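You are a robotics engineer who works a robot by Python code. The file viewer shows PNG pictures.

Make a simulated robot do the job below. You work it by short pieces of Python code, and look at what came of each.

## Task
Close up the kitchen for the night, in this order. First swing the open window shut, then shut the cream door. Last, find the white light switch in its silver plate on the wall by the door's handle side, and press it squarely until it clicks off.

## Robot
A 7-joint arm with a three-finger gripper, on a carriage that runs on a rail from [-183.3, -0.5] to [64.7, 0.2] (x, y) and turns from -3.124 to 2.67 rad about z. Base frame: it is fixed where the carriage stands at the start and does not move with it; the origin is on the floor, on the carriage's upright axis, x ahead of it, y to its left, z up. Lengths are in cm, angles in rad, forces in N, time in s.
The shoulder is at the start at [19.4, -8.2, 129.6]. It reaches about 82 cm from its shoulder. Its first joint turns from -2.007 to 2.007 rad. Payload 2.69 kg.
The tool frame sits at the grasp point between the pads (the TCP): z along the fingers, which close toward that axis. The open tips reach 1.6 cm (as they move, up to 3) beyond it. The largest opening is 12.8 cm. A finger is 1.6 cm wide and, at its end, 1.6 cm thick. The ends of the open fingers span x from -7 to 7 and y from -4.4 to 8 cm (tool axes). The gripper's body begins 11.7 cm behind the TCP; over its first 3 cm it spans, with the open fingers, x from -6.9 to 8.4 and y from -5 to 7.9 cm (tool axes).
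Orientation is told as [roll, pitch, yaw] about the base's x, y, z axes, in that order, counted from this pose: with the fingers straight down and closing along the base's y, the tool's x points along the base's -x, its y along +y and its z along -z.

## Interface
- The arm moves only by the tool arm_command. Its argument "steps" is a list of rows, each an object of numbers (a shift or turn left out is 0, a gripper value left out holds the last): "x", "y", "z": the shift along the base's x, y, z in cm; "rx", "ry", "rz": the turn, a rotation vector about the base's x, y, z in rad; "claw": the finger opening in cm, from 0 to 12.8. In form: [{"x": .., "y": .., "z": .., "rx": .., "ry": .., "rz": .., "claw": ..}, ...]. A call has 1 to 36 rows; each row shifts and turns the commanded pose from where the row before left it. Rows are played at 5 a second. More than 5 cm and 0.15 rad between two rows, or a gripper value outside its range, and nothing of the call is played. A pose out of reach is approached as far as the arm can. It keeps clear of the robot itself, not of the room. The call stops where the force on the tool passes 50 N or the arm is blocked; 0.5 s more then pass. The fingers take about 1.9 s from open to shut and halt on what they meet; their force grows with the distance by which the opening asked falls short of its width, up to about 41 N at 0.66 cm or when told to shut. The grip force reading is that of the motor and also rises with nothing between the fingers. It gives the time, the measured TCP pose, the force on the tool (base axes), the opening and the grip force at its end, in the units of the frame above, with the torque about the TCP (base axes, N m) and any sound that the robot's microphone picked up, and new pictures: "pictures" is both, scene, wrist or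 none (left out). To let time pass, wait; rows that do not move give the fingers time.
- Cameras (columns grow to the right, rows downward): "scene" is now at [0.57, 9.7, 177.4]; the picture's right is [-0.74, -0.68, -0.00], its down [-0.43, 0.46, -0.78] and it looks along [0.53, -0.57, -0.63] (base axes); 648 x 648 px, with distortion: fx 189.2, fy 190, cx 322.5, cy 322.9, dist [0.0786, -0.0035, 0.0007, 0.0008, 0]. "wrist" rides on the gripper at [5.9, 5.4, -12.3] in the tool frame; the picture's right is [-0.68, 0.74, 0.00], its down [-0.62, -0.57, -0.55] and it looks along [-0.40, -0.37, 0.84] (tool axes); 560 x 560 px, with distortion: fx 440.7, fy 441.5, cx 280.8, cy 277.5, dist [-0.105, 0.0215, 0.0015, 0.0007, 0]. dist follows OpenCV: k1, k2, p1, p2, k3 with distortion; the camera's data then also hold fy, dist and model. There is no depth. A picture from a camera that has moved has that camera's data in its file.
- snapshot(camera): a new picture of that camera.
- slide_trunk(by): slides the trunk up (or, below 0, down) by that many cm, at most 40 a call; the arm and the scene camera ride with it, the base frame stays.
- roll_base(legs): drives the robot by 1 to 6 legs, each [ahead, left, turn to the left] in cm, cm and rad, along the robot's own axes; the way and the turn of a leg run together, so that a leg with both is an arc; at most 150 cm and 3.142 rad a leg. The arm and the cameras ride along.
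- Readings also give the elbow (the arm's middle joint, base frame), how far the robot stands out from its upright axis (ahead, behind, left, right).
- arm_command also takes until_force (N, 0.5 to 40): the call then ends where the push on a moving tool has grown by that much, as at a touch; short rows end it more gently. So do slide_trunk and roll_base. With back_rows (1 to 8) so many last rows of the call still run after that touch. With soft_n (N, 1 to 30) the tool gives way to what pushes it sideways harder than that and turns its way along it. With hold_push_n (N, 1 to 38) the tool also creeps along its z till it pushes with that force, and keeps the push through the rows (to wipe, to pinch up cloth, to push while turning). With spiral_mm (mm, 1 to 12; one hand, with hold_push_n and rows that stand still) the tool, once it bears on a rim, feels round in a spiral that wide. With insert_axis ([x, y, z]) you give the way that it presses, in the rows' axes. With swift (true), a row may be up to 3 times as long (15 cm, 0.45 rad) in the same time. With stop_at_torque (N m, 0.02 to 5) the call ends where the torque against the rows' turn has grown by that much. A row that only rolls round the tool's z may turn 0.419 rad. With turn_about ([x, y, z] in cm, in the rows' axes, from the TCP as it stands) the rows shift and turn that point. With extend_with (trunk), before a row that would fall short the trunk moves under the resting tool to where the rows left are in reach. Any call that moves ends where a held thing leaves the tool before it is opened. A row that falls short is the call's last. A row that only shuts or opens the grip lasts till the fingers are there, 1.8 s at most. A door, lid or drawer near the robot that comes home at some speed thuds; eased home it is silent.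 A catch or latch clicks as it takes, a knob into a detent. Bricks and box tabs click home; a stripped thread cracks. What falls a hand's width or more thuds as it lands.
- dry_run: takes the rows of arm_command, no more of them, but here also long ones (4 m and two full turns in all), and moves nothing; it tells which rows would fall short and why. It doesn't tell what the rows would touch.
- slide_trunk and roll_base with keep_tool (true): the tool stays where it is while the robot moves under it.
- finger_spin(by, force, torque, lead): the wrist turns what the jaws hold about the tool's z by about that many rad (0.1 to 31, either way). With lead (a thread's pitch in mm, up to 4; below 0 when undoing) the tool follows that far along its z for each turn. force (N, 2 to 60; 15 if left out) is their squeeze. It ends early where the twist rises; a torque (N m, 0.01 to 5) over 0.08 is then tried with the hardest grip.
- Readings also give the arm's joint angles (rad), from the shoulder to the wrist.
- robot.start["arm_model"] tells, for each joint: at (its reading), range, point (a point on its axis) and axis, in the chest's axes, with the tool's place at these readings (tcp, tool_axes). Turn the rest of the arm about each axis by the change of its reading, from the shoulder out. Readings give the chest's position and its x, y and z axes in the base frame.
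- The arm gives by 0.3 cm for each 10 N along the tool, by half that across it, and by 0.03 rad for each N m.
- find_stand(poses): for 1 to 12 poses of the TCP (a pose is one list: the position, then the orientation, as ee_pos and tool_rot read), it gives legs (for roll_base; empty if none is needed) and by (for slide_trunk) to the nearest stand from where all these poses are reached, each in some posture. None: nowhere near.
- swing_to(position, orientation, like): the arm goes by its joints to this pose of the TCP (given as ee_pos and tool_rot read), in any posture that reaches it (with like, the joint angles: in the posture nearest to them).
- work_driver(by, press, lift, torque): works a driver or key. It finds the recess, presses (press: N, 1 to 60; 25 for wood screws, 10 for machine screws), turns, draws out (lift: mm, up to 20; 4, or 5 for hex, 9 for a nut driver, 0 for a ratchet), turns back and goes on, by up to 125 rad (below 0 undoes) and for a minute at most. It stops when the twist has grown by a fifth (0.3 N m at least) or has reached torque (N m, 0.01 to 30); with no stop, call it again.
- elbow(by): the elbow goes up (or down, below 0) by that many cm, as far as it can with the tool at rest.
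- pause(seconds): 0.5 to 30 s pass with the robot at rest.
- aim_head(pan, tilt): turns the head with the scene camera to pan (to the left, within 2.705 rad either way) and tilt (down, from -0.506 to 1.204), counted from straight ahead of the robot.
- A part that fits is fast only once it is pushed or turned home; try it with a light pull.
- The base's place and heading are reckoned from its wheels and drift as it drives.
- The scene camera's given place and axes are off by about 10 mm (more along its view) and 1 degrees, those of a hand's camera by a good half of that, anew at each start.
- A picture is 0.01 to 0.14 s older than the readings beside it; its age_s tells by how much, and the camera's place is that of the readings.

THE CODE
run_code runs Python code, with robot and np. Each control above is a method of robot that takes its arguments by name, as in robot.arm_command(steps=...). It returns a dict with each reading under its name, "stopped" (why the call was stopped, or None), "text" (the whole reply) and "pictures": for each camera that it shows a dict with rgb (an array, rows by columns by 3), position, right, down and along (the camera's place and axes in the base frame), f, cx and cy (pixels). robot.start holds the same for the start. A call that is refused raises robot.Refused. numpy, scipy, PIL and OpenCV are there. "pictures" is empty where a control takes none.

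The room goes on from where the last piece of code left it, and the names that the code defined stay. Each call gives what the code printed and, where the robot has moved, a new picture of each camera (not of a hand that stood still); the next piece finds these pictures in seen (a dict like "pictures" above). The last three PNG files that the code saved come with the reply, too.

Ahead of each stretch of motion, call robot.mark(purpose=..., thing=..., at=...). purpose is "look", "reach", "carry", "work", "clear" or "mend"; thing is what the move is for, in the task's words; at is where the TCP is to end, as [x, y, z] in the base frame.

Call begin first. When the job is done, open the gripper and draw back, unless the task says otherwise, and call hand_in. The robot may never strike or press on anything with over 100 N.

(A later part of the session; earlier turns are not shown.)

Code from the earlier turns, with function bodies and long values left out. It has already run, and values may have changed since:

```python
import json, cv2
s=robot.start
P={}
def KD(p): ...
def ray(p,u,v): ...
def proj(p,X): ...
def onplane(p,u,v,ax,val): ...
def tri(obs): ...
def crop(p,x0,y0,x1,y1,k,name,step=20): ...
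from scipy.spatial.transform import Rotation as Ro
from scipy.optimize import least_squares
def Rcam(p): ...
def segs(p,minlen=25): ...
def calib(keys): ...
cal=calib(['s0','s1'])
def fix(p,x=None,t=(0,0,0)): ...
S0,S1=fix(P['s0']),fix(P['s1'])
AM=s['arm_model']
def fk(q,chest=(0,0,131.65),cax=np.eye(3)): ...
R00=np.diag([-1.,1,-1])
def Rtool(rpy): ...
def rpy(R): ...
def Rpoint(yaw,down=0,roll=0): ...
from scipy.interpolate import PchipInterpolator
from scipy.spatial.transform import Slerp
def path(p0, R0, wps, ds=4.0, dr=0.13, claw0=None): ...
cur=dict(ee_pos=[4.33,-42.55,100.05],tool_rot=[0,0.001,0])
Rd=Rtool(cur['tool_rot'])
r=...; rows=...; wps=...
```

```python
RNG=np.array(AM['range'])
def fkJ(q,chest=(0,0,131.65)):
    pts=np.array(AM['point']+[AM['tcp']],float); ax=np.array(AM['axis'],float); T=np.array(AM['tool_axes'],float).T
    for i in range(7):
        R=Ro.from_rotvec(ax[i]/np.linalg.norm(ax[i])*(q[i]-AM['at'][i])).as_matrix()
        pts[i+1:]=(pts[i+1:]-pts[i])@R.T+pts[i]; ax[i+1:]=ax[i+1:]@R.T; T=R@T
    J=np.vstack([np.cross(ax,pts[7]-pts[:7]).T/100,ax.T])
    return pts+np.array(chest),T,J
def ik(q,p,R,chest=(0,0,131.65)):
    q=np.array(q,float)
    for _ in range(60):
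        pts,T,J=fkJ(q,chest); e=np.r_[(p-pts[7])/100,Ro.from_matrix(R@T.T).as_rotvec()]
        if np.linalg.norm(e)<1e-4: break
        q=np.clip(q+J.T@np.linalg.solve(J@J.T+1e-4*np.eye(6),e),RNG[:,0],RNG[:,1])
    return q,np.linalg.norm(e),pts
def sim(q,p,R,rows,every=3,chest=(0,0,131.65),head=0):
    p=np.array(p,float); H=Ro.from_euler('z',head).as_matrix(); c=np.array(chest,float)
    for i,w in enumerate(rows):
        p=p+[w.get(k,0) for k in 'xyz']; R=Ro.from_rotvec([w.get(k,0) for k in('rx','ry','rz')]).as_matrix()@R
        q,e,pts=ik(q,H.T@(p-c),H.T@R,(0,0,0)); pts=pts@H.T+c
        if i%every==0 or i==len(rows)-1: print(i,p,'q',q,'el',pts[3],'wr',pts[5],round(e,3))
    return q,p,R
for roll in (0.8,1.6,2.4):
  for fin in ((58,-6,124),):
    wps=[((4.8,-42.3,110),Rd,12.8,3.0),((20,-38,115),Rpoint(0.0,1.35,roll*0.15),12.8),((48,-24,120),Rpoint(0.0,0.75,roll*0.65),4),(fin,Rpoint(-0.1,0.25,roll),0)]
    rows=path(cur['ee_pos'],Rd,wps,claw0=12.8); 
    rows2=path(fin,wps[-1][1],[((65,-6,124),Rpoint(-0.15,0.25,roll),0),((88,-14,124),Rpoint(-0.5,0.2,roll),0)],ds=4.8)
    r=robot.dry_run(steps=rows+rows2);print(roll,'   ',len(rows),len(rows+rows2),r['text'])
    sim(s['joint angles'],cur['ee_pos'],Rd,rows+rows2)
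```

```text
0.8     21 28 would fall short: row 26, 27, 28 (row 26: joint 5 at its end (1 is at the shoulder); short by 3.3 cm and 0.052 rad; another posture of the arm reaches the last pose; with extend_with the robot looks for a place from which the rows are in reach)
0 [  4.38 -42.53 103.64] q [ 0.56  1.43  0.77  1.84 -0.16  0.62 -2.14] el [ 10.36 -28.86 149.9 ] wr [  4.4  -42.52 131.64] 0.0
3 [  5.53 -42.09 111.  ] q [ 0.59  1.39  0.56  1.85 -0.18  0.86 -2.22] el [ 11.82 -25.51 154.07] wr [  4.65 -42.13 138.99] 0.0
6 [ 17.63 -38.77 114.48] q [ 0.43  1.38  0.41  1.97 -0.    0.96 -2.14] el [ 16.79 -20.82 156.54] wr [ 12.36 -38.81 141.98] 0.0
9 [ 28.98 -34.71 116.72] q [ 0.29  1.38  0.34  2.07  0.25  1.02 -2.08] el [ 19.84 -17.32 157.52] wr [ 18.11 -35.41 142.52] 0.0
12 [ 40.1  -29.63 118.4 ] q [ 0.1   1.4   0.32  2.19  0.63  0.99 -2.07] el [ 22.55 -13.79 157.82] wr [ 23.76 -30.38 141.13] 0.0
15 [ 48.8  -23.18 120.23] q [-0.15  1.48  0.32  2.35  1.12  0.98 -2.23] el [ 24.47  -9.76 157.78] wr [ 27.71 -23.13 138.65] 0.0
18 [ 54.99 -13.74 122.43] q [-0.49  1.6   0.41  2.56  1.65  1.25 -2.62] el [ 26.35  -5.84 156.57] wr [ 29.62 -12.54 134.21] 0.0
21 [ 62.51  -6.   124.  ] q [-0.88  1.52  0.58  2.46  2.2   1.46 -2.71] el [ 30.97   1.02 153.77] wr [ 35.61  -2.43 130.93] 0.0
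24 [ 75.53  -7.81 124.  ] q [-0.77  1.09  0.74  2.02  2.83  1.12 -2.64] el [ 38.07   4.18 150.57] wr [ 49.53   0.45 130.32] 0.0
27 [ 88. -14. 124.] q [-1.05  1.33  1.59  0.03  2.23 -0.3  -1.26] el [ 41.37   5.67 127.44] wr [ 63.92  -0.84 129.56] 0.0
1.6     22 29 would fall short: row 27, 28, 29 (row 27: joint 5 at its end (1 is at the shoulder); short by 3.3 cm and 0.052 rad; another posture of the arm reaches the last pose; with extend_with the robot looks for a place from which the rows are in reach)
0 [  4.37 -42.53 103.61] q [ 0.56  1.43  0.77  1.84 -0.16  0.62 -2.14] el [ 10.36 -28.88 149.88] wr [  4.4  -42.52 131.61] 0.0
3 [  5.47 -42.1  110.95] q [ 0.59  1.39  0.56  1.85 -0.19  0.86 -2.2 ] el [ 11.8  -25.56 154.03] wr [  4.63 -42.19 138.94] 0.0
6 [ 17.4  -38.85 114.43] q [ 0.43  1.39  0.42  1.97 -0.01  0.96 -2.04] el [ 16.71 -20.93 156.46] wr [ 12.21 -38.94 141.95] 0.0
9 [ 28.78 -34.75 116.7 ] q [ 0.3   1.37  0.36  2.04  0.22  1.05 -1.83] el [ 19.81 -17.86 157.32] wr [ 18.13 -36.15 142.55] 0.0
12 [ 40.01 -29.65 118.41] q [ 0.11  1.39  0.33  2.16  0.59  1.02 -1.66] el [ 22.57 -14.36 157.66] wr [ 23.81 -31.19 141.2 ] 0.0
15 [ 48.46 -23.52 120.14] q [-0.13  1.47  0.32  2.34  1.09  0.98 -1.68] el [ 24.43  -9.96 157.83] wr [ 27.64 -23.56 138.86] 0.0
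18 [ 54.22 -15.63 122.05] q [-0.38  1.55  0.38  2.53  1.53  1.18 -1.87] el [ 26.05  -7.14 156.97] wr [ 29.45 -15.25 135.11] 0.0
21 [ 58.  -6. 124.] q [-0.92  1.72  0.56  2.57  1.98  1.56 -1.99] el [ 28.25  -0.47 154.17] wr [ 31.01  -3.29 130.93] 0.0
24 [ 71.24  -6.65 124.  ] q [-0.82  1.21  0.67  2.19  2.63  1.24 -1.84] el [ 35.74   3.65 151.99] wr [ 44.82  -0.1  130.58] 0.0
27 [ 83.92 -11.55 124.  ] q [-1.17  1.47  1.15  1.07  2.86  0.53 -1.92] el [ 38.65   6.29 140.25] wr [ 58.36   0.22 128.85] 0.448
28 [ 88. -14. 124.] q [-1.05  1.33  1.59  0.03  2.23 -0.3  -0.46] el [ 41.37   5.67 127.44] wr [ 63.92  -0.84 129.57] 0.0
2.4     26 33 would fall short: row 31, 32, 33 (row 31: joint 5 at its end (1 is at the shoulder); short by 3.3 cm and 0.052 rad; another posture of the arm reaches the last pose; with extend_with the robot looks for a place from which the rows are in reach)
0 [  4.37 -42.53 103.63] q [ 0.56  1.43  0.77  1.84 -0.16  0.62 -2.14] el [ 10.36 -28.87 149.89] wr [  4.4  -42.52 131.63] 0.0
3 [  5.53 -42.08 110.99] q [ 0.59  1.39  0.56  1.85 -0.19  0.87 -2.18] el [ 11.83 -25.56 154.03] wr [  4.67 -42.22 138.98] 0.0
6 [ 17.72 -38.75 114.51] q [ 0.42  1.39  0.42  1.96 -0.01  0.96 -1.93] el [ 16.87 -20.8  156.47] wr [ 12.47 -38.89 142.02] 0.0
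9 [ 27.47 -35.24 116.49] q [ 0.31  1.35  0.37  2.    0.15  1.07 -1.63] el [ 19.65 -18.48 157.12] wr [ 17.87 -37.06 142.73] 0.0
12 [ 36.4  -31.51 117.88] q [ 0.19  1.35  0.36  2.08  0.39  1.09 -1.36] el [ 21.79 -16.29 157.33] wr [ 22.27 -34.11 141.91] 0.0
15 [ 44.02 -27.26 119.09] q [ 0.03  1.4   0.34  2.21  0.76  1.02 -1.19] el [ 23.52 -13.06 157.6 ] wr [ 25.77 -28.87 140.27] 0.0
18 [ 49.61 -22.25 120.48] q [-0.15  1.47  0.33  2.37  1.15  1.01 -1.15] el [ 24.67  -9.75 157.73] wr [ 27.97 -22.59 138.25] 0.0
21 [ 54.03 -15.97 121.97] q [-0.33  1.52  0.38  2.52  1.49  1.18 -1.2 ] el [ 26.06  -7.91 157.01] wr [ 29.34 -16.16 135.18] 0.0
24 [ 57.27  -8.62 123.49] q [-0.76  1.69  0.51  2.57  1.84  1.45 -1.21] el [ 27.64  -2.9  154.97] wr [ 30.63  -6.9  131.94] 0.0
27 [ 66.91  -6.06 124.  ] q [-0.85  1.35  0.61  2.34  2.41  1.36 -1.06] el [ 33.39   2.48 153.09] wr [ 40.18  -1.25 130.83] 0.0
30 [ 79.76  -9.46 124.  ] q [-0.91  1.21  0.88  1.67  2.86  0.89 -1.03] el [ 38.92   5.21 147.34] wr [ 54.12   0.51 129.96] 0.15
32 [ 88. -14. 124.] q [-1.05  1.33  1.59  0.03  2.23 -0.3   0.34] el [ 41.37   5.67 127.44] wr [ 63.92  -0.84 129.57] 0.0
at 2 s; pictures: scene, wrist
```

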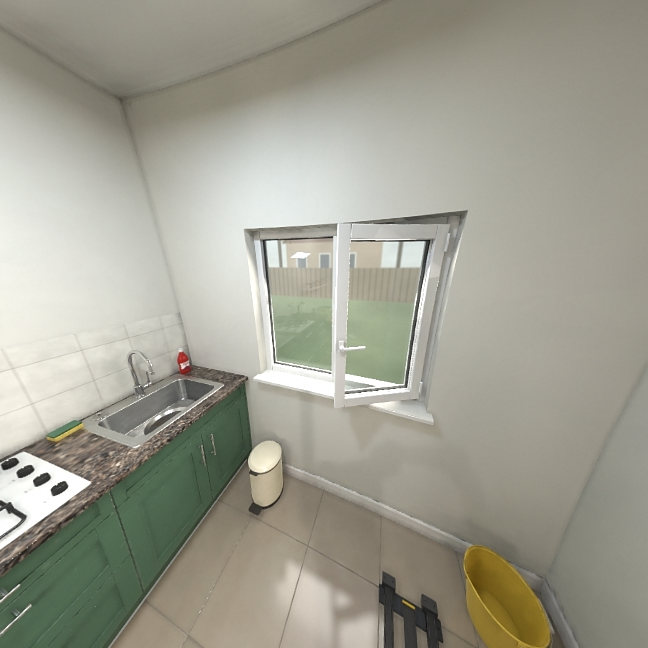

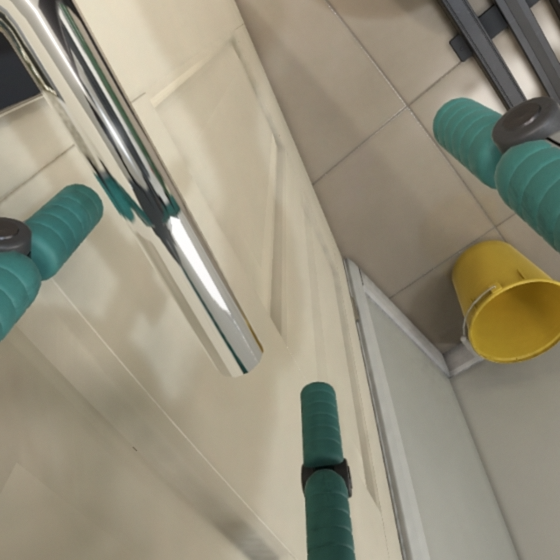

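```python
wps=[((4.8,-42.3,110),Rd,12.8,2.5),((9,-40,113),Rd,9,2.5),((24,-31,114),Rd,0,2.5)]
rowsA=path(cur['ee_pos'],Rd,wps,claw0=12.8)
print(len(rowsA),robot.dry_run(steps=rowsA)['text'])
qA,pA,RA=sim(s['joint angles'],cur['ee_pos'],Rd,rowsA,every=2)
Hn=np.array([119,-1.0]); 
def sash(th,r=49.5,off=0,z=126):
    return np.array([Hn[0]-r*np.sin(th)-off*np.cos(th),Hn[1]+r*np.cos(th)-off*np.sin(th),z])
for bx,head in ((42,0.6),(38,0.6)):
  for roll in (-1.6,-0.8):
    c=np.array([bx,0,131.65]);H=Ro.from_euler('z',head).as_matrix()
    p1=sash(0.503,off=10);R1=Rpoint(0.40,0.2,roll)
    q,e,pts=ik([-0.9,1.5,0.55,2.4,0.3,-1.4,-1.5],H.T@(p1-c),H.T@R1,(0,0,0))
    print(bx,head,roll,p1,q,e)
    for t in np.linspace(0,1,6):
        pts,T,_=fkJ(qA+(q-qA)*t,(0,0,0)); print('    ',(pts[7]@H.T+c),pts[7]+[0,0,131.65],T[:,2])
    rows=path(p1,R1,[(sash(0.503,off=3),R1,0),(sash(0.25,off=3),Rpoint(0.25,0.2,roll),0),(sash(0,off=2),Rpoint(0.1,0.2,roll),0)])
    sim(q,p1,R1,rows,chest=c,head=head)
```

```text
14 every row is in reach
0 [  4.36 -42.54 102.96] q [ 0.55  1.43  0.79  1.84 -0.16  0.6  -2.14] el [ 10.23 -29.15 149.46] wr [  4.38 -42.53 130.96] 0.0
2 [  4.57 -42.42 107.79] q [ 0.57  1.41  0.65  1.85 -0.19  0.74 -2.17] el [ 11.22 -27.04 152.36] wr [  4.59 -42.42 135.79] 0.0
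4 [  5.63 -41.85 111.28] q [ 0.57  1.39  0.55  1.86 -0.22  0.85 -2.18] el [ 12.5  -25.04 154.33] wr [  5.66 -41.85 139.28] 0.0
6 [  9.75 -39.57 113.11] q [ 0.47  1.41  0.45  1.95 -0.23  0.86 -2.1 ] el [ 15.29 -22.09 155.93] wr [  9.78 -39.57 141.11] 0.0
8 [ 13.58 -37.36 113.56] q [ 0.37  1.42  0.4   2.02 -0.22  0.84 -2.01] el [ 17.52 -19.75 156.74] wr [ 13.61 -37.35 141.56] 0.0
10 [ 17.59 -34.97 113.84] q [ 0.27  1.42  0.35  2.09 -0.21  0.82 -1.9 ] el [ 19.64 -17.35 157.37] wr [ 17.61 -34.96 141.84] 0.0
12 [ 21.8  -32.38 113.98] q [ 0.16  1.4   0.32  2.14 -0.21  0.8  -1.77] el [ 21.64 -14.91 157.81] wr [ 21.83 -32.37 141.98] 0.0
13 [ 24. -31. 114.] q [ 0.11  1.38  0.31  2.16 -0.21  0.79 -1.69] el [ 22.61 -13.71 157.96] wr [ 24.03 -30.99 142.  ] 0.0
42 0.6 -1.6 [ 86.38  37.55 126.  ] [-1.37  1.55  0.53  2.57  0.48 -1.58 -1.13] 9.47189487295998e-05
     [ 79.31 -12.03 114.  ] [ 24. -31. 114.] [-0. -0. -1.]
     [ 87.34  -6.63 112.47] [ 33.67 -31.07 112.47] [ 0.1  -0.26 -0.96]
     [ 93.58   2.08 113.33] [ 43.75 -27.4  113.33] [ 0.3  -0.44 -0.85]
     [ 96.21  13.27 116.29] [ 52.24 -19.66 116.29] [ 0.55 -0.5  -0.66]
     [ 94.03  25.61 120.79] [ 57.41  -8.24 120.79] [ 0.79 -0.42 -0.44]
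     [ 86.38  37.55 126.  ] [ 57.83   5.93 126.  ] [ 0.96 -0.19 -0.2 ]
0 [ 89.55  39.35 126.  ] q [-1.29  1.46  0.55  2.46  0.46 -1.47 -1.18] el [ 58.4   25.93 154.21] wr [ 64.28  28.66 131.56] 0.0
3 [ 99.31  44.5  126.  ] q [-1.11  1.17  0.68  2.06  0.59 -1.15 -1.39] el [ 62.65  29.78 151.66] wr [ 73.17  36.16 131.56] 0.0
6 [109.67  47.58 126.  ] q [-0.89  0.88  0.87  1.59  0.85 -0.9  -1.74] el [ 68.31  32.76 147.43] wr [ 82.68  42.61 131.56] 0.0
8 [117.   48.5 126. ] q [-0.67  0.65  1.03  1.21  1.12 -0.77 -2.09] el [ 73.12  33.85 143.33] wr [ 89.69  45.76 131.56] 0.0
42 0.6 -0.8 [ 86.38  37.55 126.  ] [-1.37  1.55  0.53  2.57  0.48 -1.58 -0.33] 9.91239456619213e-05
     [ 79.31 -12.03 114.  ] [ 24. -31. 114.] [-0. -0. -1.]
     [ 87.34  -6.63 112.47] [ 33.68 -31.07 112.47] [ 0.1  -0.26 -0.96]
     [ 93.58   2.08 113.33] [ 43.75 -27.41 113.33] [ 0.3  -0.44 -0.85]
     [ 96.22  13.27 116.29] [ 52.24 -19.66 116.29] [ 0.55 -0.5  -0.66]
     [ 94.03  25.61 120.79] [ 57.41  -8.24 120.79] [ 0.79 -0.42 -0.44]
     [ 86.38  37.55 126.  ] [ 57.83   5.93 126.  ] [ 0.96 -0.19 -0.2 ]
0 [ 89.55  39.35 126.  ] q [-1.29  1.46  0.55  2.46  0.46 -1.47 -0.38] el [ 58.41  25.93 154.21] wr [ 64.28  28.66 131.55] 0.0
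3 [ 99.31  44.5  126.  ] q [-1.11  1.17  0.68  2.06  0.59 -1.15 -0.59] el [ 62.65  29.79 151.66] wr [ 73.17  36.16 131.55] 0.0
6 [109.67  47.58 126.  ] q [-0.89  0.88  0.87  1.59  0.85 -0.9  -0.94] el [ 68.31  32.76 147.43] wr [ 82.68  42.61 131.55] 0.0
8 [117.   48.5 126. ] q [-0.67  0.65  1.03  1.21  1.12 -0.77 -1.29] el [ 73.12  33.85 143.33] wr [ 89.69  45.76 131.55] 0.0
38 0.6 -1.6 [ 86.38  37.55 126.  ] [-1.22  1.46  0.54  2.51  0.4  -1.52 -1.15] 3.472684770223985e-05
     [ 75.31 -12.03 114.  ] [ 24. -31. 114.] [-0. -0. -1.]
     [ 83.51  -7.52 112.57] [ 33.32 -31.91 112.57] [ 0.09 -0.26 -0.96]
     [ 90.47   0.62 113.46] [ 43.66 -29.12 113.46] [ 0.29 -0.44 -0.85]
     [ 94.17  11.77 116.41] [ 53.   -22.   116.41] [ 0.55 -0.51 -0.67]
     [ 93.09  24.66 120.85] [ 59.39 -10.75 120.85] [ 0.79 -0.42 -0.44]
     [ 86.38  37.55 126.  ] [ 61.13   3.67 126.  ] [ 0.96 -0.19 -0.2 ]
0 [ 89.55  39.35 126.  ] q [-1.15  1.37  0.57  2.39  0.39 -1.41 -1.19] el [ 57.26  25.81 153.87] wr [ 64.28  28.66 131.56] 0.0
3 [ 99.31  44.5  126.  ] q [-0.99  1.08  0.72  1.97  0.54 -1.09 -1.42] el [ 61.49  29.62 150.96] wr [ 73.17  36.16 131.56] 0.0
6 [109.67  47.58 126.  ] q [-0.77  0.79  0.93  1.46  0.84 -0.81 -1.81] el [ 67.15  32.48 146.1 ] wr [ 82.68  42.61 131.56] 0.0
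8 [117.   48.5 126. ] q [-0.52  0.5   1.11  1.03  1.21 -0.7  -2.25] el [ 72.13  33.32 141.16] wr [ 89.69  45.76 131.56] 0.0
38 0.6 -0.8 [ 86.38  37.55 126.  ] [-1.23  1.48  0.54  2.5   0.4  -1.51 -0.36] 2.5479734946067136e-07
     [ 75.31 -12.03 114.  ] [ 24. -31. 114.] [-0. -0. -1.]
     [ 83.5   -7.52 112.59] [ 33.31 -31.9  112.59] [ 0.09 -0.26 -0.96]
     [ 90.46   0.62 113.48] [ 43.65 -29.11 113.48] [ 0.29 -0.44 -0.85]
     [ 94.16  11.78 116.42] [ 53.   -21.99 116.42] [ 0.55 -0.5  -0.67]
     [ 93.08  24.67 120.86] [ 59.39 -10.74 120.86] [ 0.79 -0.42 -0.44]
     [ 86.38  37.55 126.  ] [ 61.13   3.67 126.  ] [ 0.96 -0.19 -0.2 ]
0 [ 89.55  39.35 126.  ] q [-1.17  1.38  0.58  2.38  0.38 -1.4  -0.4 ] el [ 57.13  25.77 153.82] wr [ 64.28  28.66 131.55] 0.0
3 [ 99.31  44.5  126.  ] q [-1.    1.09  0.72  1.96  0.54 -1.08 -0.62] el [ 61.4   29.61 150.89] wr [ 73.17  36.16 131.55] 0.0
6 [109.67  47.58 126.  ] q [-0.77  0.8   0.93  1.45  0.84 -0.81 -1.01] el [ 67.1   32.48 146.05] wr [ 82.68  42.61 131.55] 0.0
8 [117.   48.5 126. ] q [-0.52  0.51  1.12  1.02  1.21 -0.7  -1.45] el [ 72.11  33.33 141.12] wr [ 89.69  45.76 131.56] 0.0
at 2 s; pictures: scene, wrist
```

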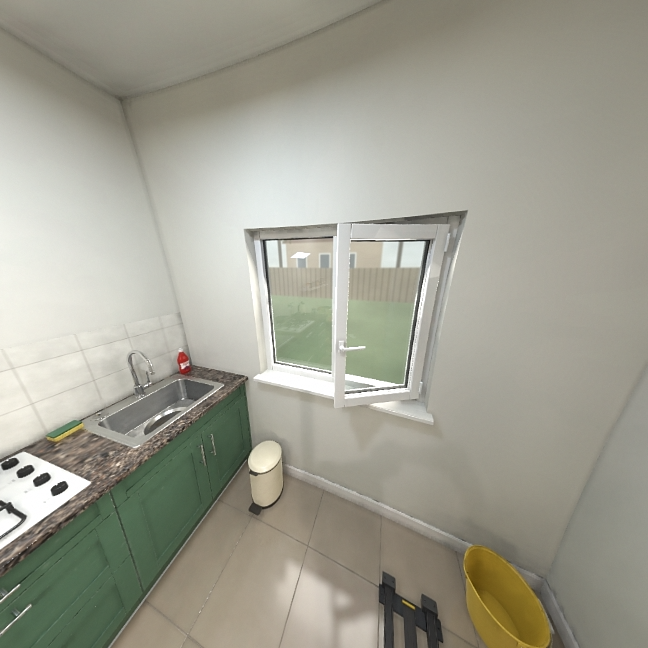

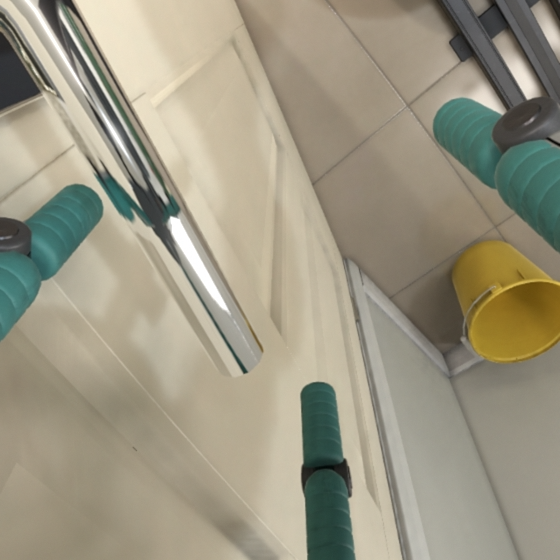

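```python
robot.mark(purpose="reach",thing="window",at=[24,-31,114])
r=robot.arm_command(steps=rowsA,pictures='wrist'); print(r['text']); cur=r; P['w3']=r['pictures']['wrist']
```

```text
time_s: 5.0
ee_pos: [24.07, -30.98, 113.99]
tool_rot: [-0.006, 0.005, -0.001]
ft_force: [0.2, 0.4, 0.7]
wrist_torque: [-0.03, 0.04, 0.02]
opening: 0.24
gripper_force: 34.7
joint angles: [0.124, 1.36, 0.295, 2.175, -0.209, 0.777, -1.677]
elbow: [22.75, -13.53, 158.21]
joints allow a turn about the tool's z of: [4.712, -1.396]
trunk travel left (down, up): [-93.3, 5.7]
robot x, y, heading: [0.01, -0.1, 0.004]
stands out: [85.7, 204.4, 24.9, 35.9]
chest position: [0.04, -0.03, 131.65]
chest axes: [[1.0, -0.0001, -0.0001], [0.0001, 1.0, -0.0001], [0.0001, 0.0001, 1.0]]
head pan, tilt: [0.349, 0.302]
at 5 s; pictures: scene, wrist
```

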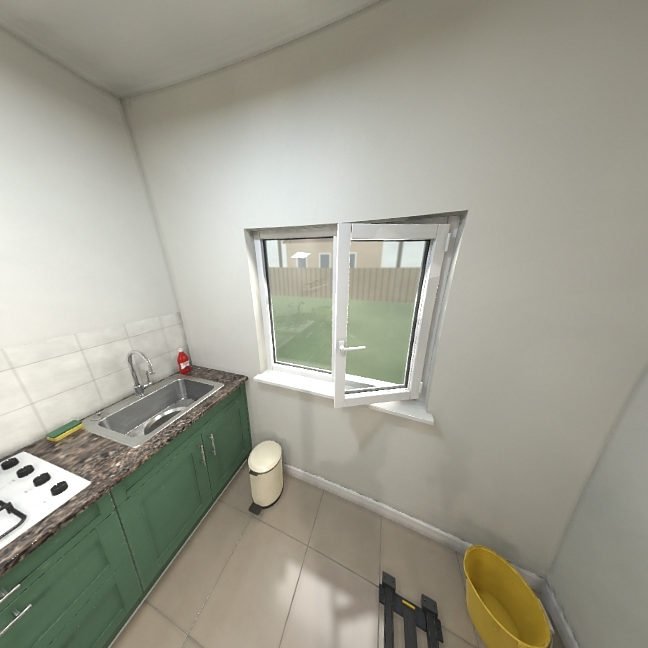

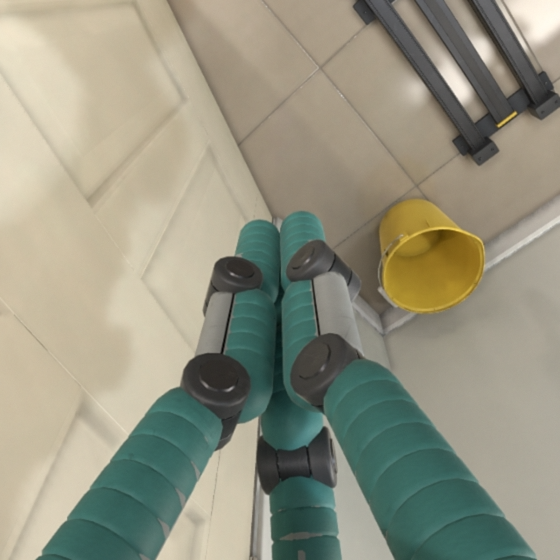

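```python
bx,head=38,0.7
c=np.array([bx,0,131.65]);H=Ro.from_euler('z',head).as_matrix()
p1=np.array([83,35,127.]);R1=Rpoint(0.40,0.2,-1.6)
pl=H.T@(p1-c)+[0,0,131.65]; Rl=H.T@R1
q,e,pts=ik([-1.2,1.55,0.55,2.45,0.3,-1.5,-1.2],pl,Rl); print(pl,q,e,pts)
print('handle',onplane(S1,341,347,0,90))
robot.mark(purpose="reach",thing="window",at=p1.tolist())
r=robot.swing_to(position=pl.tolist(),orientation=rpy(Rl).tolist(),like=q.tolist()); print(r['text']); cur=r
assert r['stopped'] is None and np.linalg.norm(np.array(r['ee_pos'])-pl)<1
P['s2']=robot.snapshot(camera='scene')['pictures']['scene']; P['w4']=robot.snapshot(camera='wrist')['pictures']['wrist']
r=robot.roll_base(legs=[[bx,0,head]]); print(r['text']); cur=r; P['s3']=r['pictures']['scene']
```

```text
[ 56.97  -2.22 127.  ] [-1.27  1.7   0.48  2.57  0.32 -1.52 -1.14] 8.682891151578325e-05 [[  6.02   0.01 121.65]
 [ 10.61  15.03 129.65]
 [ 10.61  15.02 131.65]
 [ 25.61   8.22 155.44]
 [ 29.42   6.49 148.34]
 [ 30.75   5.88 132.56]
 [ 37.3    3.86 131.17]
 [ 56.97  -2.22 127.  ]]
handle [ 90.    41.14 141.1 ]
time_s: 8.2
ee_pos: [56.99, -2.05, 127.12]
tool_rot: [-1.371, 0.028, 1.274]
ft_force: [-0.6, -0.6, 0.3]
wrist_torque: [0.03, 0.04, -0.02]
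opening: 0.24
gripper_force: 40.8
joint angles: [-1.531, 1.911, 0.532, 2.393, 0.304, -1.367, -1.194]
elbow: [22.76, 8.95, 154.63]
trunk travel left (down, up): [-93.3, 5.7]
robot x, y, heading: [0.01, -0.1, 0.004]
stands out: [85.7, 204.4, 24.8, 21.9]
chest position: [-0.01, -0.04, 131.64]
chest axes: [[1.0, -0.0001, 0.0003], [0.0001, 1.0, 0.0], [-0.0003, 0.0, 1.0]]
head pan, tilt: [0.349, 0.302]
time_s: 10.7
ee_pos: [80.03, 34.91, 127.0]
tool_rot: [-1.372, 0.028, 1.97]
ft_force: [-0.7, 0.1, -0.1]
wrist_torque: [0.0, -0.02, 0.02]
opening: 0.24
gripper_force: 40.5
joint angles: [-1.529, 1.913, 0.531, 2.395, 0.3, -1.365, -1.194]
elbow: [46.71, 22.03, 154.47]
trunk travel left (down, up): [-93.3, 5.7]
robot x, y, heading: [35.29, 0.2, 0.699]
stands out: [60.0, 191.7, 162.7, 41.7]
chest position: [34.92, 0.07, 131.55]
chest axes: [[0.7663, 0.6425, 0.0007], [-0.6425, 0.7663, -0.0003], [-0.0007, -0.0003, 1.0]]
head pan, tilt: [0.349, 0.302]
cut short: leg 1
at 11 s; pictures: scene, wrist
```

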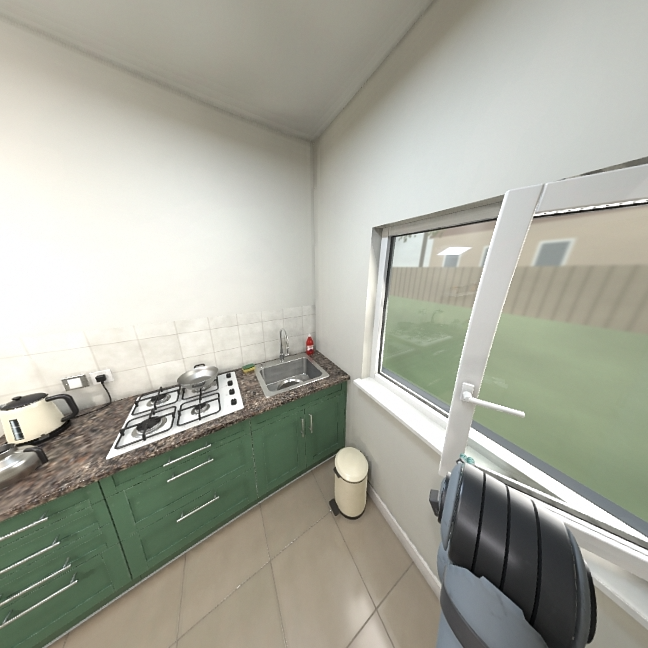

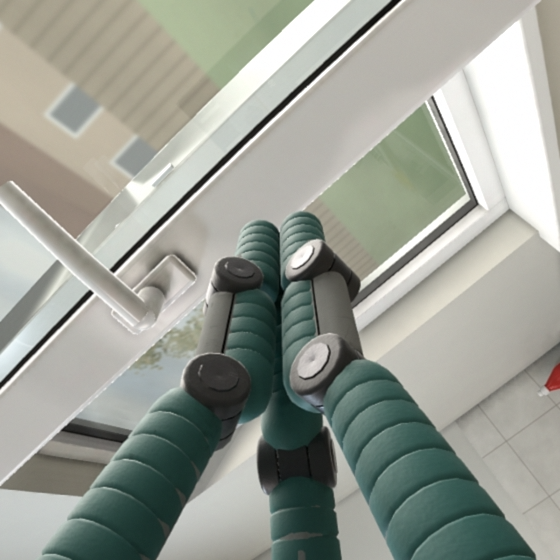

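```python
P['w5']=seen['wrist']; P['s3']=seen['scene']
crop(P['s3'],340,150,648,490,4,'c3.png',20)
crop(P['w5'],0,0,560,560,2,'w5.png',50)
crop(P['w4'],0,0,560,560,2,'w4.png',50)
```

```text
at 11 s; pictures: c3.png, w5.png, w4.png
```

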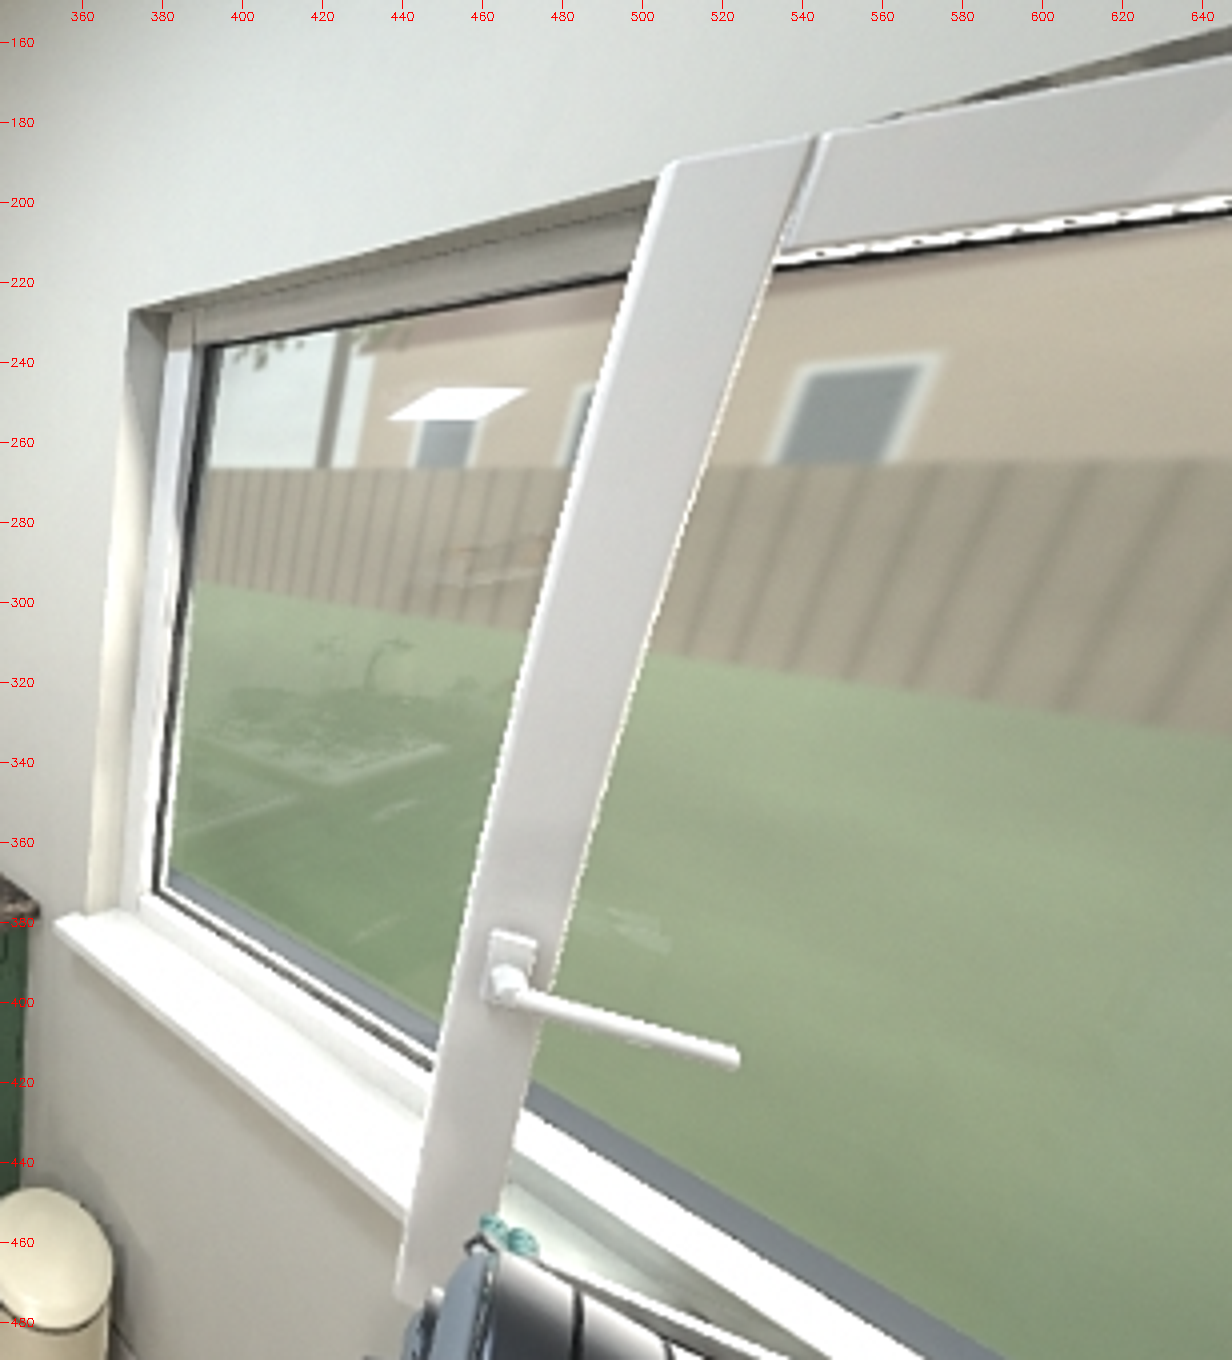

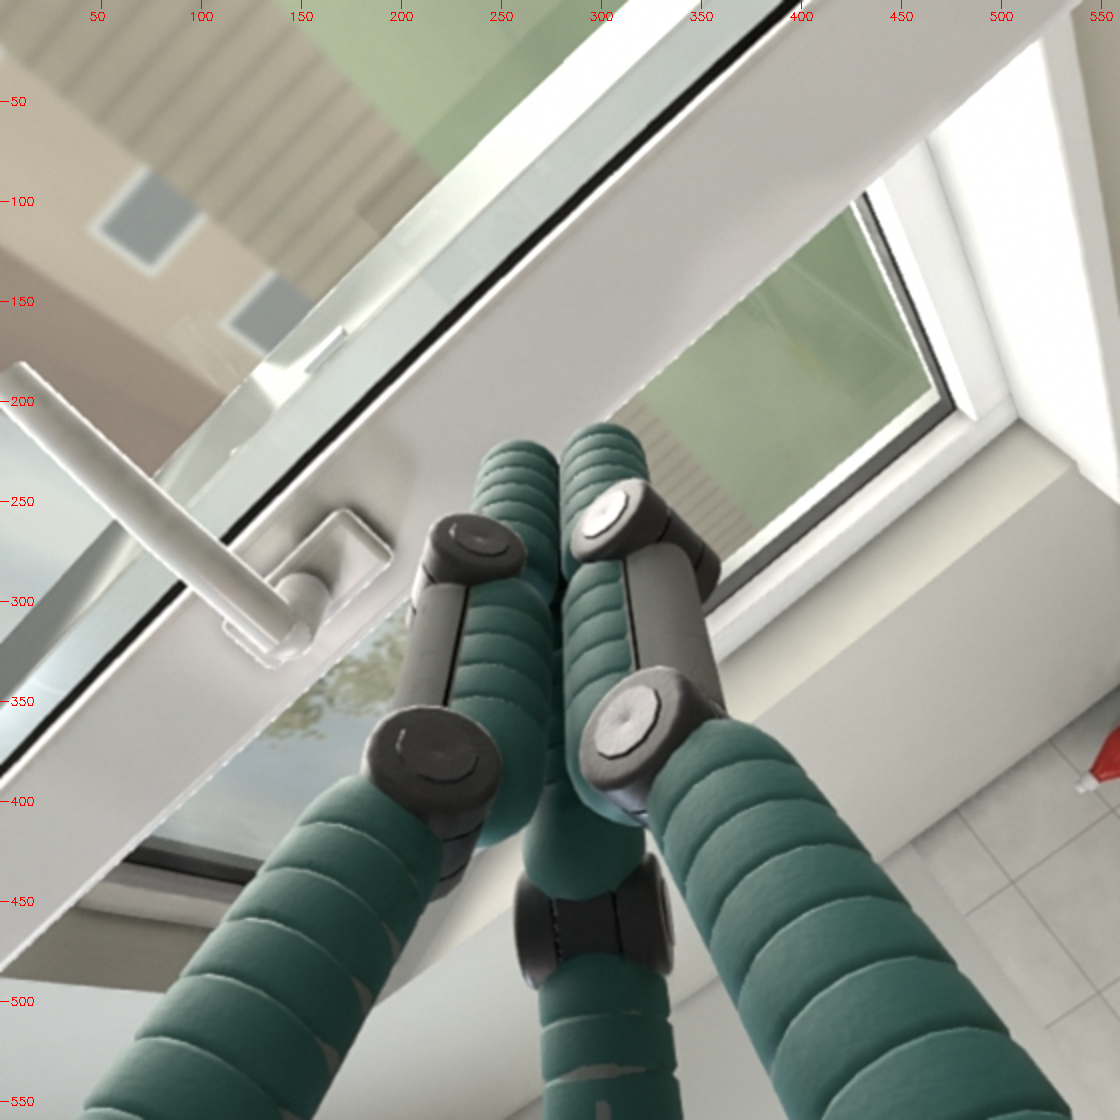

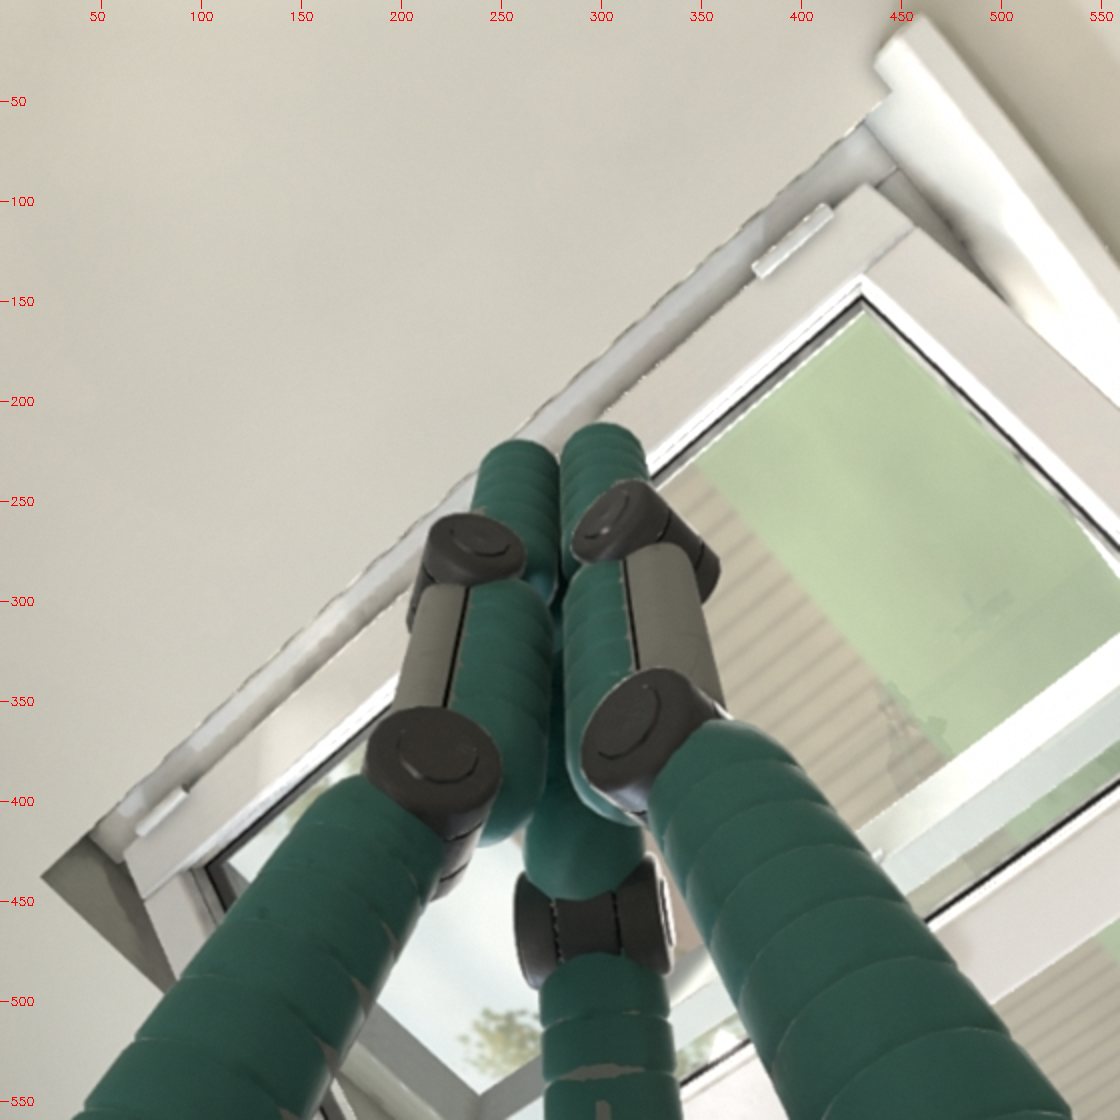

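```python
S3=fix(P['s3']);W4=P['w4'];W5=P['w5']
for nm,(A,B) in dict(fixed=(S1,S3),raw=(P['s1'],P['s3'])).items():
    print(nm)
    print('plate top L',tri([(B,462.5,382),(W5,135,333)]))
    print('plate top R',tri([(B,473.5,384.5),(W5,110,313)]))
    print('lever tip',tri([(B,524,414),(W5,4,187),(A,365,347)]))
    print('sash top free',tri([(B,507,189.5),(A,338,222.8)]))
    print('sash bot free',tri([(B,439,474),(A,334,407.3),(W5,537,2)]))
    print('hinge bot',tri([(A,418,398.5),(W4,432,91)]))
    print('hinge top',tri([(A,449,224),(W4,61,430)]))
    print('reveal TR',tri([(A,467.5,209.5),(W4,20,437)]))
    print('reveal BR',tri([(A,426,412),(W4,445,45)]))
    print('reveal BL',tri([(B,361,378),(W5,538,230)]))
    print('reveal BL in',tri([(B,369.5,376.5),(W5,508,209)]))
    print('reveal TL',tri([(B,372,227),(A,244,229)]))
    print('tips',tri([(B,466,456),(W5,280,226)]))
Rt=Rtool(cur['tool_rot']);pt=np.array(cur['ee_pos'])
for d in (0,1,1.5,2,2.5,3): print(d,proj(W5,pt+Rt@[0,0.95,d]),proj(W5,pt+Rt@[0.82,-0.48,d]),proj(S3,pt+Rt@[0,0,d]),proj(P['s3'],pt+Rt@[0,0,d]))
```

```text
fixed
plate top L (array([ 94.9 ,  44.64, 142.25]), [np.float64(0.2619682174018007), np.float64(0.26196821740180387)])
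plate top R (array([ 96.17,  42.34, 142.37]), [np.float64(0.39122376452980134), np.float64(0.39122376452980445)])
lever tip (array([ 98.93,  31.01, 138.9 ]), [np.float64(0.12176574145621367), np.float64(0.746413909388107), np.float64(0.7228867172173185)])
sash top free (array([ 90.6 ,  44.37, 196.82]), [np.float64(0.15785548321994358), np.float64(0.15785548321987555)])
sash bot free (array([ 90.21,  43.99, 105.58]), [np.float64(0.19154368912206712), np.float64(1.2873013744400676), np.float64(1.476989627457615)])
hinge bot (array([121.18,  -1.01,  98.95]), [np.float64(0.6388709141177087), np.float64(0.6388709141177037)])
hinge top (array([121.22,  -0.53, 197.36]), [np.float64(0.6179959878385206), np.float64(0.6179959878385386)])
reveal TR (array([116.55,  -5.32, 201.62]), [np.float64(0.48151502042243066), np.float64(0.4815150204224396)])
reveal BR (array([116.33,  -5.21,  94.46]), [np.float64(0.5626861223816222), np.float64(0.5626861223816222)])
reveal BL (array([116.18, 115.68,  94.79]), [np.float64(1.0528943968998485), np.float64(1.0528943968998785)])
reveal BL in (array([123.06, 113.24,  95.66]), [np.float64(0.6340149881593242), np.float64(0.6340149881593312)])
reveal TL (array([111.89, 109.93, 200.54]), [np.float64(0.013474067827032173), np.float64(0.013474067827049916)])
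tips (array([ 83.65,  36.26, 126.48]), [np.float64(0.31968414670946743), np.float64(0.3196841467094669)])
raw
plate top L (array([ 95.12,  45.17, 142.43]), [np.float64(0.025540836362764125), np.float64(0.025540836362756045)])
plate top R (array([ 96.41,  42.85, 142.54]), [np.float64(0.09070254202866236), np.float64(0.09070254202867258)])
lever tip (array([ 99.22,  31.59, 139.04]), [np.float64(0.18971973153772026), np.float64(0.2545786485134717), np.float64(0.4333625189764191)])
sash top free (array([ 91.84,  45.6 , 197.34]), [np.float64(0.11362280082819917), np.float64(0.11362280082817942)])
sash bot free (array([ 91.29,  45.04, 104.67]), [np.float64(0.3151949868538562), np.float64(1.180972920646808), np.float64(1.4916737195859642)])
hinge bot (array([123.92,  -0.64,  97.88]), [np.float64(0.3440298139903657), np.float64(0.3440298139903633)])
hinge top (array([122.11,  -0.03, 197.95]), [np.float64(0.12885184971069036), np.float64(0.12885184971067498)])
reveal TR (array([117.34,  -4.88, 202.2 ]), [np.float64(0.003617182813667403), np.float64(0.0036171828136641227)])
reveal BR (array([119.26,  -5.02,  93.09]), [np.float64(0.2873206562078664), np.float64(0.28732065620787733)])
reveal BL (array([117.27, 118.28,  93.79]), [np.float64(0.8177794242777447), np.float64(0.8177794242777385)])
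reveal BL in (array([124.37, 115.9 ,  94.65]), [np.float64(0.36144405698265025), np.float64(0.36144405698263593)])
reveal TL (array([111.78, 111.58, 200.96]), [np.float64(0.09662166846999741), np.float64(0.09662166846999772)])
tips (array([ 84.01,  36.82, 126.48]), [np.float64(0.13579737147901688), np.float64(0.13579737147901802)])
0 [[301.08 256.35]] [[252.04 265.94]] [[464.   464.98]] [[466.38 467.4 ]]
1 [[299.92 241.56]] [[253.58 250.81]] [[463.97 462.69]] [[466.35 465.08]]
1.5 [[299.38 234.77]] [[254.29 243.85]] [[463.95 461.56]] [[466.33 463.94]]
2 [[298.88 228.34]] [[254.97 237.26]] [[463.94 460.46]] [[466.32 462.83]]
2.5 [[298.39 222.24]] [[255.61 231.01]] [[463.93 459.37]] [[466.31 461.72]]
3 [[297.94 216.45]] [[256.23 225.07]] [[463.91 458.3 ]] [[466.29 460.64]]
at 11 s; pictures: none, as the robot has not moved
```

```python
Hn=np.array([121,-0.7]); TIP=2.6
def wp(th,off,yaw,ds,r=51,z=126.5):
    R=Rpoint(yaw,0.2,-1.6); return (sash(th,r,off,z)-TIP*R[:,2],R,0,ds)
def now(): return np.array(cur['ee_pos']),Rtool(cur['tool_rot'])
p,R=now()
a=wp(0.52,3.5,0.4,2.5)
rows1=path(p,R,[a])
w2=[wp(0.5,0,0.4,0.8),wp(0.4,0,0.35,1.2),wp(0.3,0,0.3,1.3),wp(0.2,0,0.25,1.2),wp(0.1,0,0.2,0.8)]
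rows2=path(a[0],a[1],w2)
chk=path(p,R,[a[:3],w2[0][:3],w2[2][:3],w2[4][:3],wp(-0.08,0,0.2,4)[:3]])
d=robot.dry_run(steps=chk); print(len(rows1),len(rows2),d['text'])
assert 'every row' in d['text']
robot.mark(purpose="reach",thing="window",at=a[0].tolist())
r=robot.arm_command(steps=rows1,pictures='both'); print(r['text']); cur=r; P['w6']=r['pictures']['wrist']; P['s4']=r['pictures']['scene']
crop(P['w6'],0,0,560,560,2,'w6.png',50)
```

```text
5 25 would fall short: row 12 (row 12: joint 7 at its end (1 is at the shoulder); short by 1.1 cm and 0.0 rad; no clear posture reaches the last pose from here; with extend_with the robot looks for a place from which the rows are in reach)
Traceback (most recent call last):
  File "code14", line 12, in <module>
    assert 'every row' in d['text']
           ^^^^^^^^^^^^^^^^^^^^^^^^
AssertionError
at 11 s; pictures: scene, wrist
```

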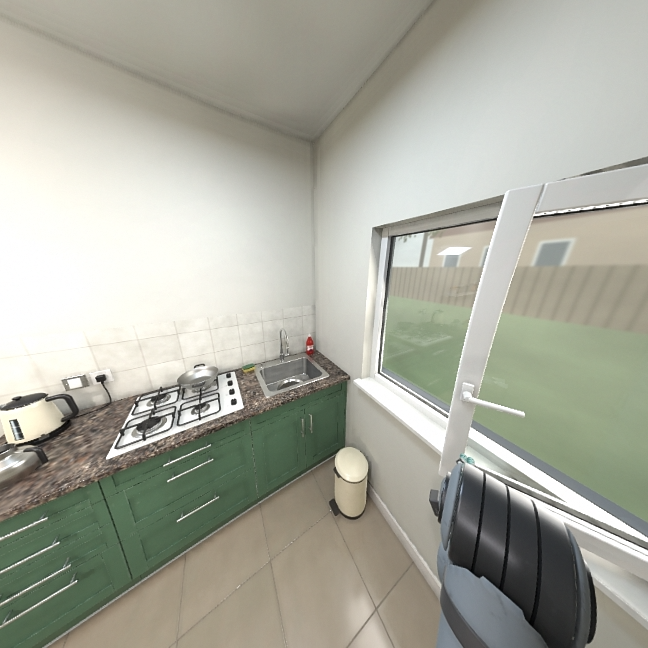

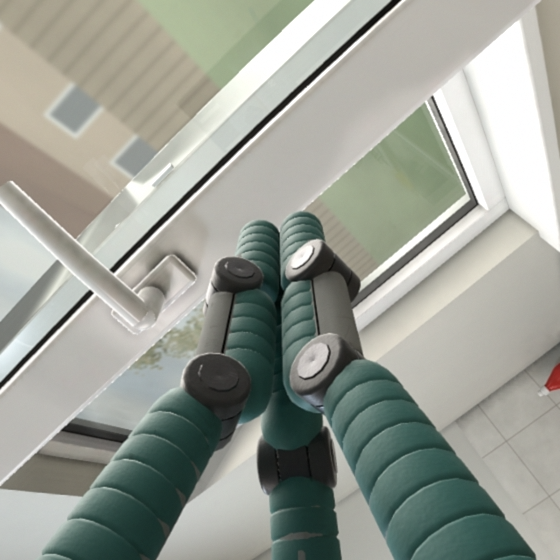

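```python
robot.mark(purpose="reach",thing="window",at=a[0].tolist())
h=cur['robot x, y, heading'][2]
r=robot.roll_base(legs=[[8*np.cos(h),-8*np.sin(h),0]]); print(r['text']); cur=r
P['s4']=r['pictures']['scene']; P['w6']=robot.snapshot(camera='wrist')['pictures']['wrist']
p,R=now()
chk=path(p,R,[a[:3],w2[0][:3],w2[2][:3],w2[4][:3],wp(-0.08,0,0.2,4)[:3]])
d=robot.dry_run(steps=chk); print(d['text'])
assert 'every row' in d['text']
r=robot.arm_command(steps=path(p,R,[a]),pictures='both'); print(r['text']); cur=r; P['w7']=r['pictures']['wrist']; P['s5']=r['pictures']['scene']
crop(P['w6'],0,0,560,560,2,'w6.png',50);crop(P['w7'],0,0,560,560,2,'w7.png',50)
```

```text
time_s: 12.4
ee_pos: [88.06, 34.9, 127.11]
tool_rot: [-1.372, 0.028, 1.97]
ft_force: [-0.3, -0.5, 0.0]
wrist_torque: [0.03, 0.03, 0.0]
opening: 0.24
gripper_force: 41.0
joint angles: [-1.529, 1.913, 0.531, 2.395, 0.3, -1.365, -1.194]
elbow: [54.96, 21.88, 154.64]
trunk travel left (down, up): [-93.3, 5.7]
robot x, y, heading: [43.2, 0.34, 0.698]
stands out: [60.0, 198.0, 167.5, 36.6]
chest position: [43.13, 0.14, 131.69]
chest axes: [[0.7671, 0.6416, 0.0006], [-0.6416, 0.7671, -0.0003], [-0.0007, -0.0002, 1.0]]
head pan, tilt: [0.349, 0.302]
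every row is in reach
time_s: 13.5
ee_pos: [90.29, 40.78, 127.09]
tool_rot: [-1.371, 0.028, 1.976]
ft_force: [0.6, 0.4, 0.6]
wrist_torque: [-0.01, 0.0, 0.01]
opening: 0.24
gripper_force: 41.2
joint angles: [-1.475, 1.707, 0.586, 2.238, 0.414, -1.239, -1.279]
elbow: [55.53, 25.33, 153.53]
joints allow a turn about the tool's z of: [3.316, -1.745]
trunk travel left (down, up): [-93.3, 5.7]
robot x, y, heading: [43.22, 0.35, 0.698]
stands out: [65.5, 198.0, 167.5, 36.6]
chest position: [43.06, 0.11, 131.61]
chest axes: [[0.7671, 0.6416, 0.0003], [-0.6416, 0.7671, 0.0002], [-0.0001, -0.0004, 1.0]]
head pan, tilt: [0.349, 0.302]
at 14 s; pictures: scene, wrist, w6.png, w7.png
```

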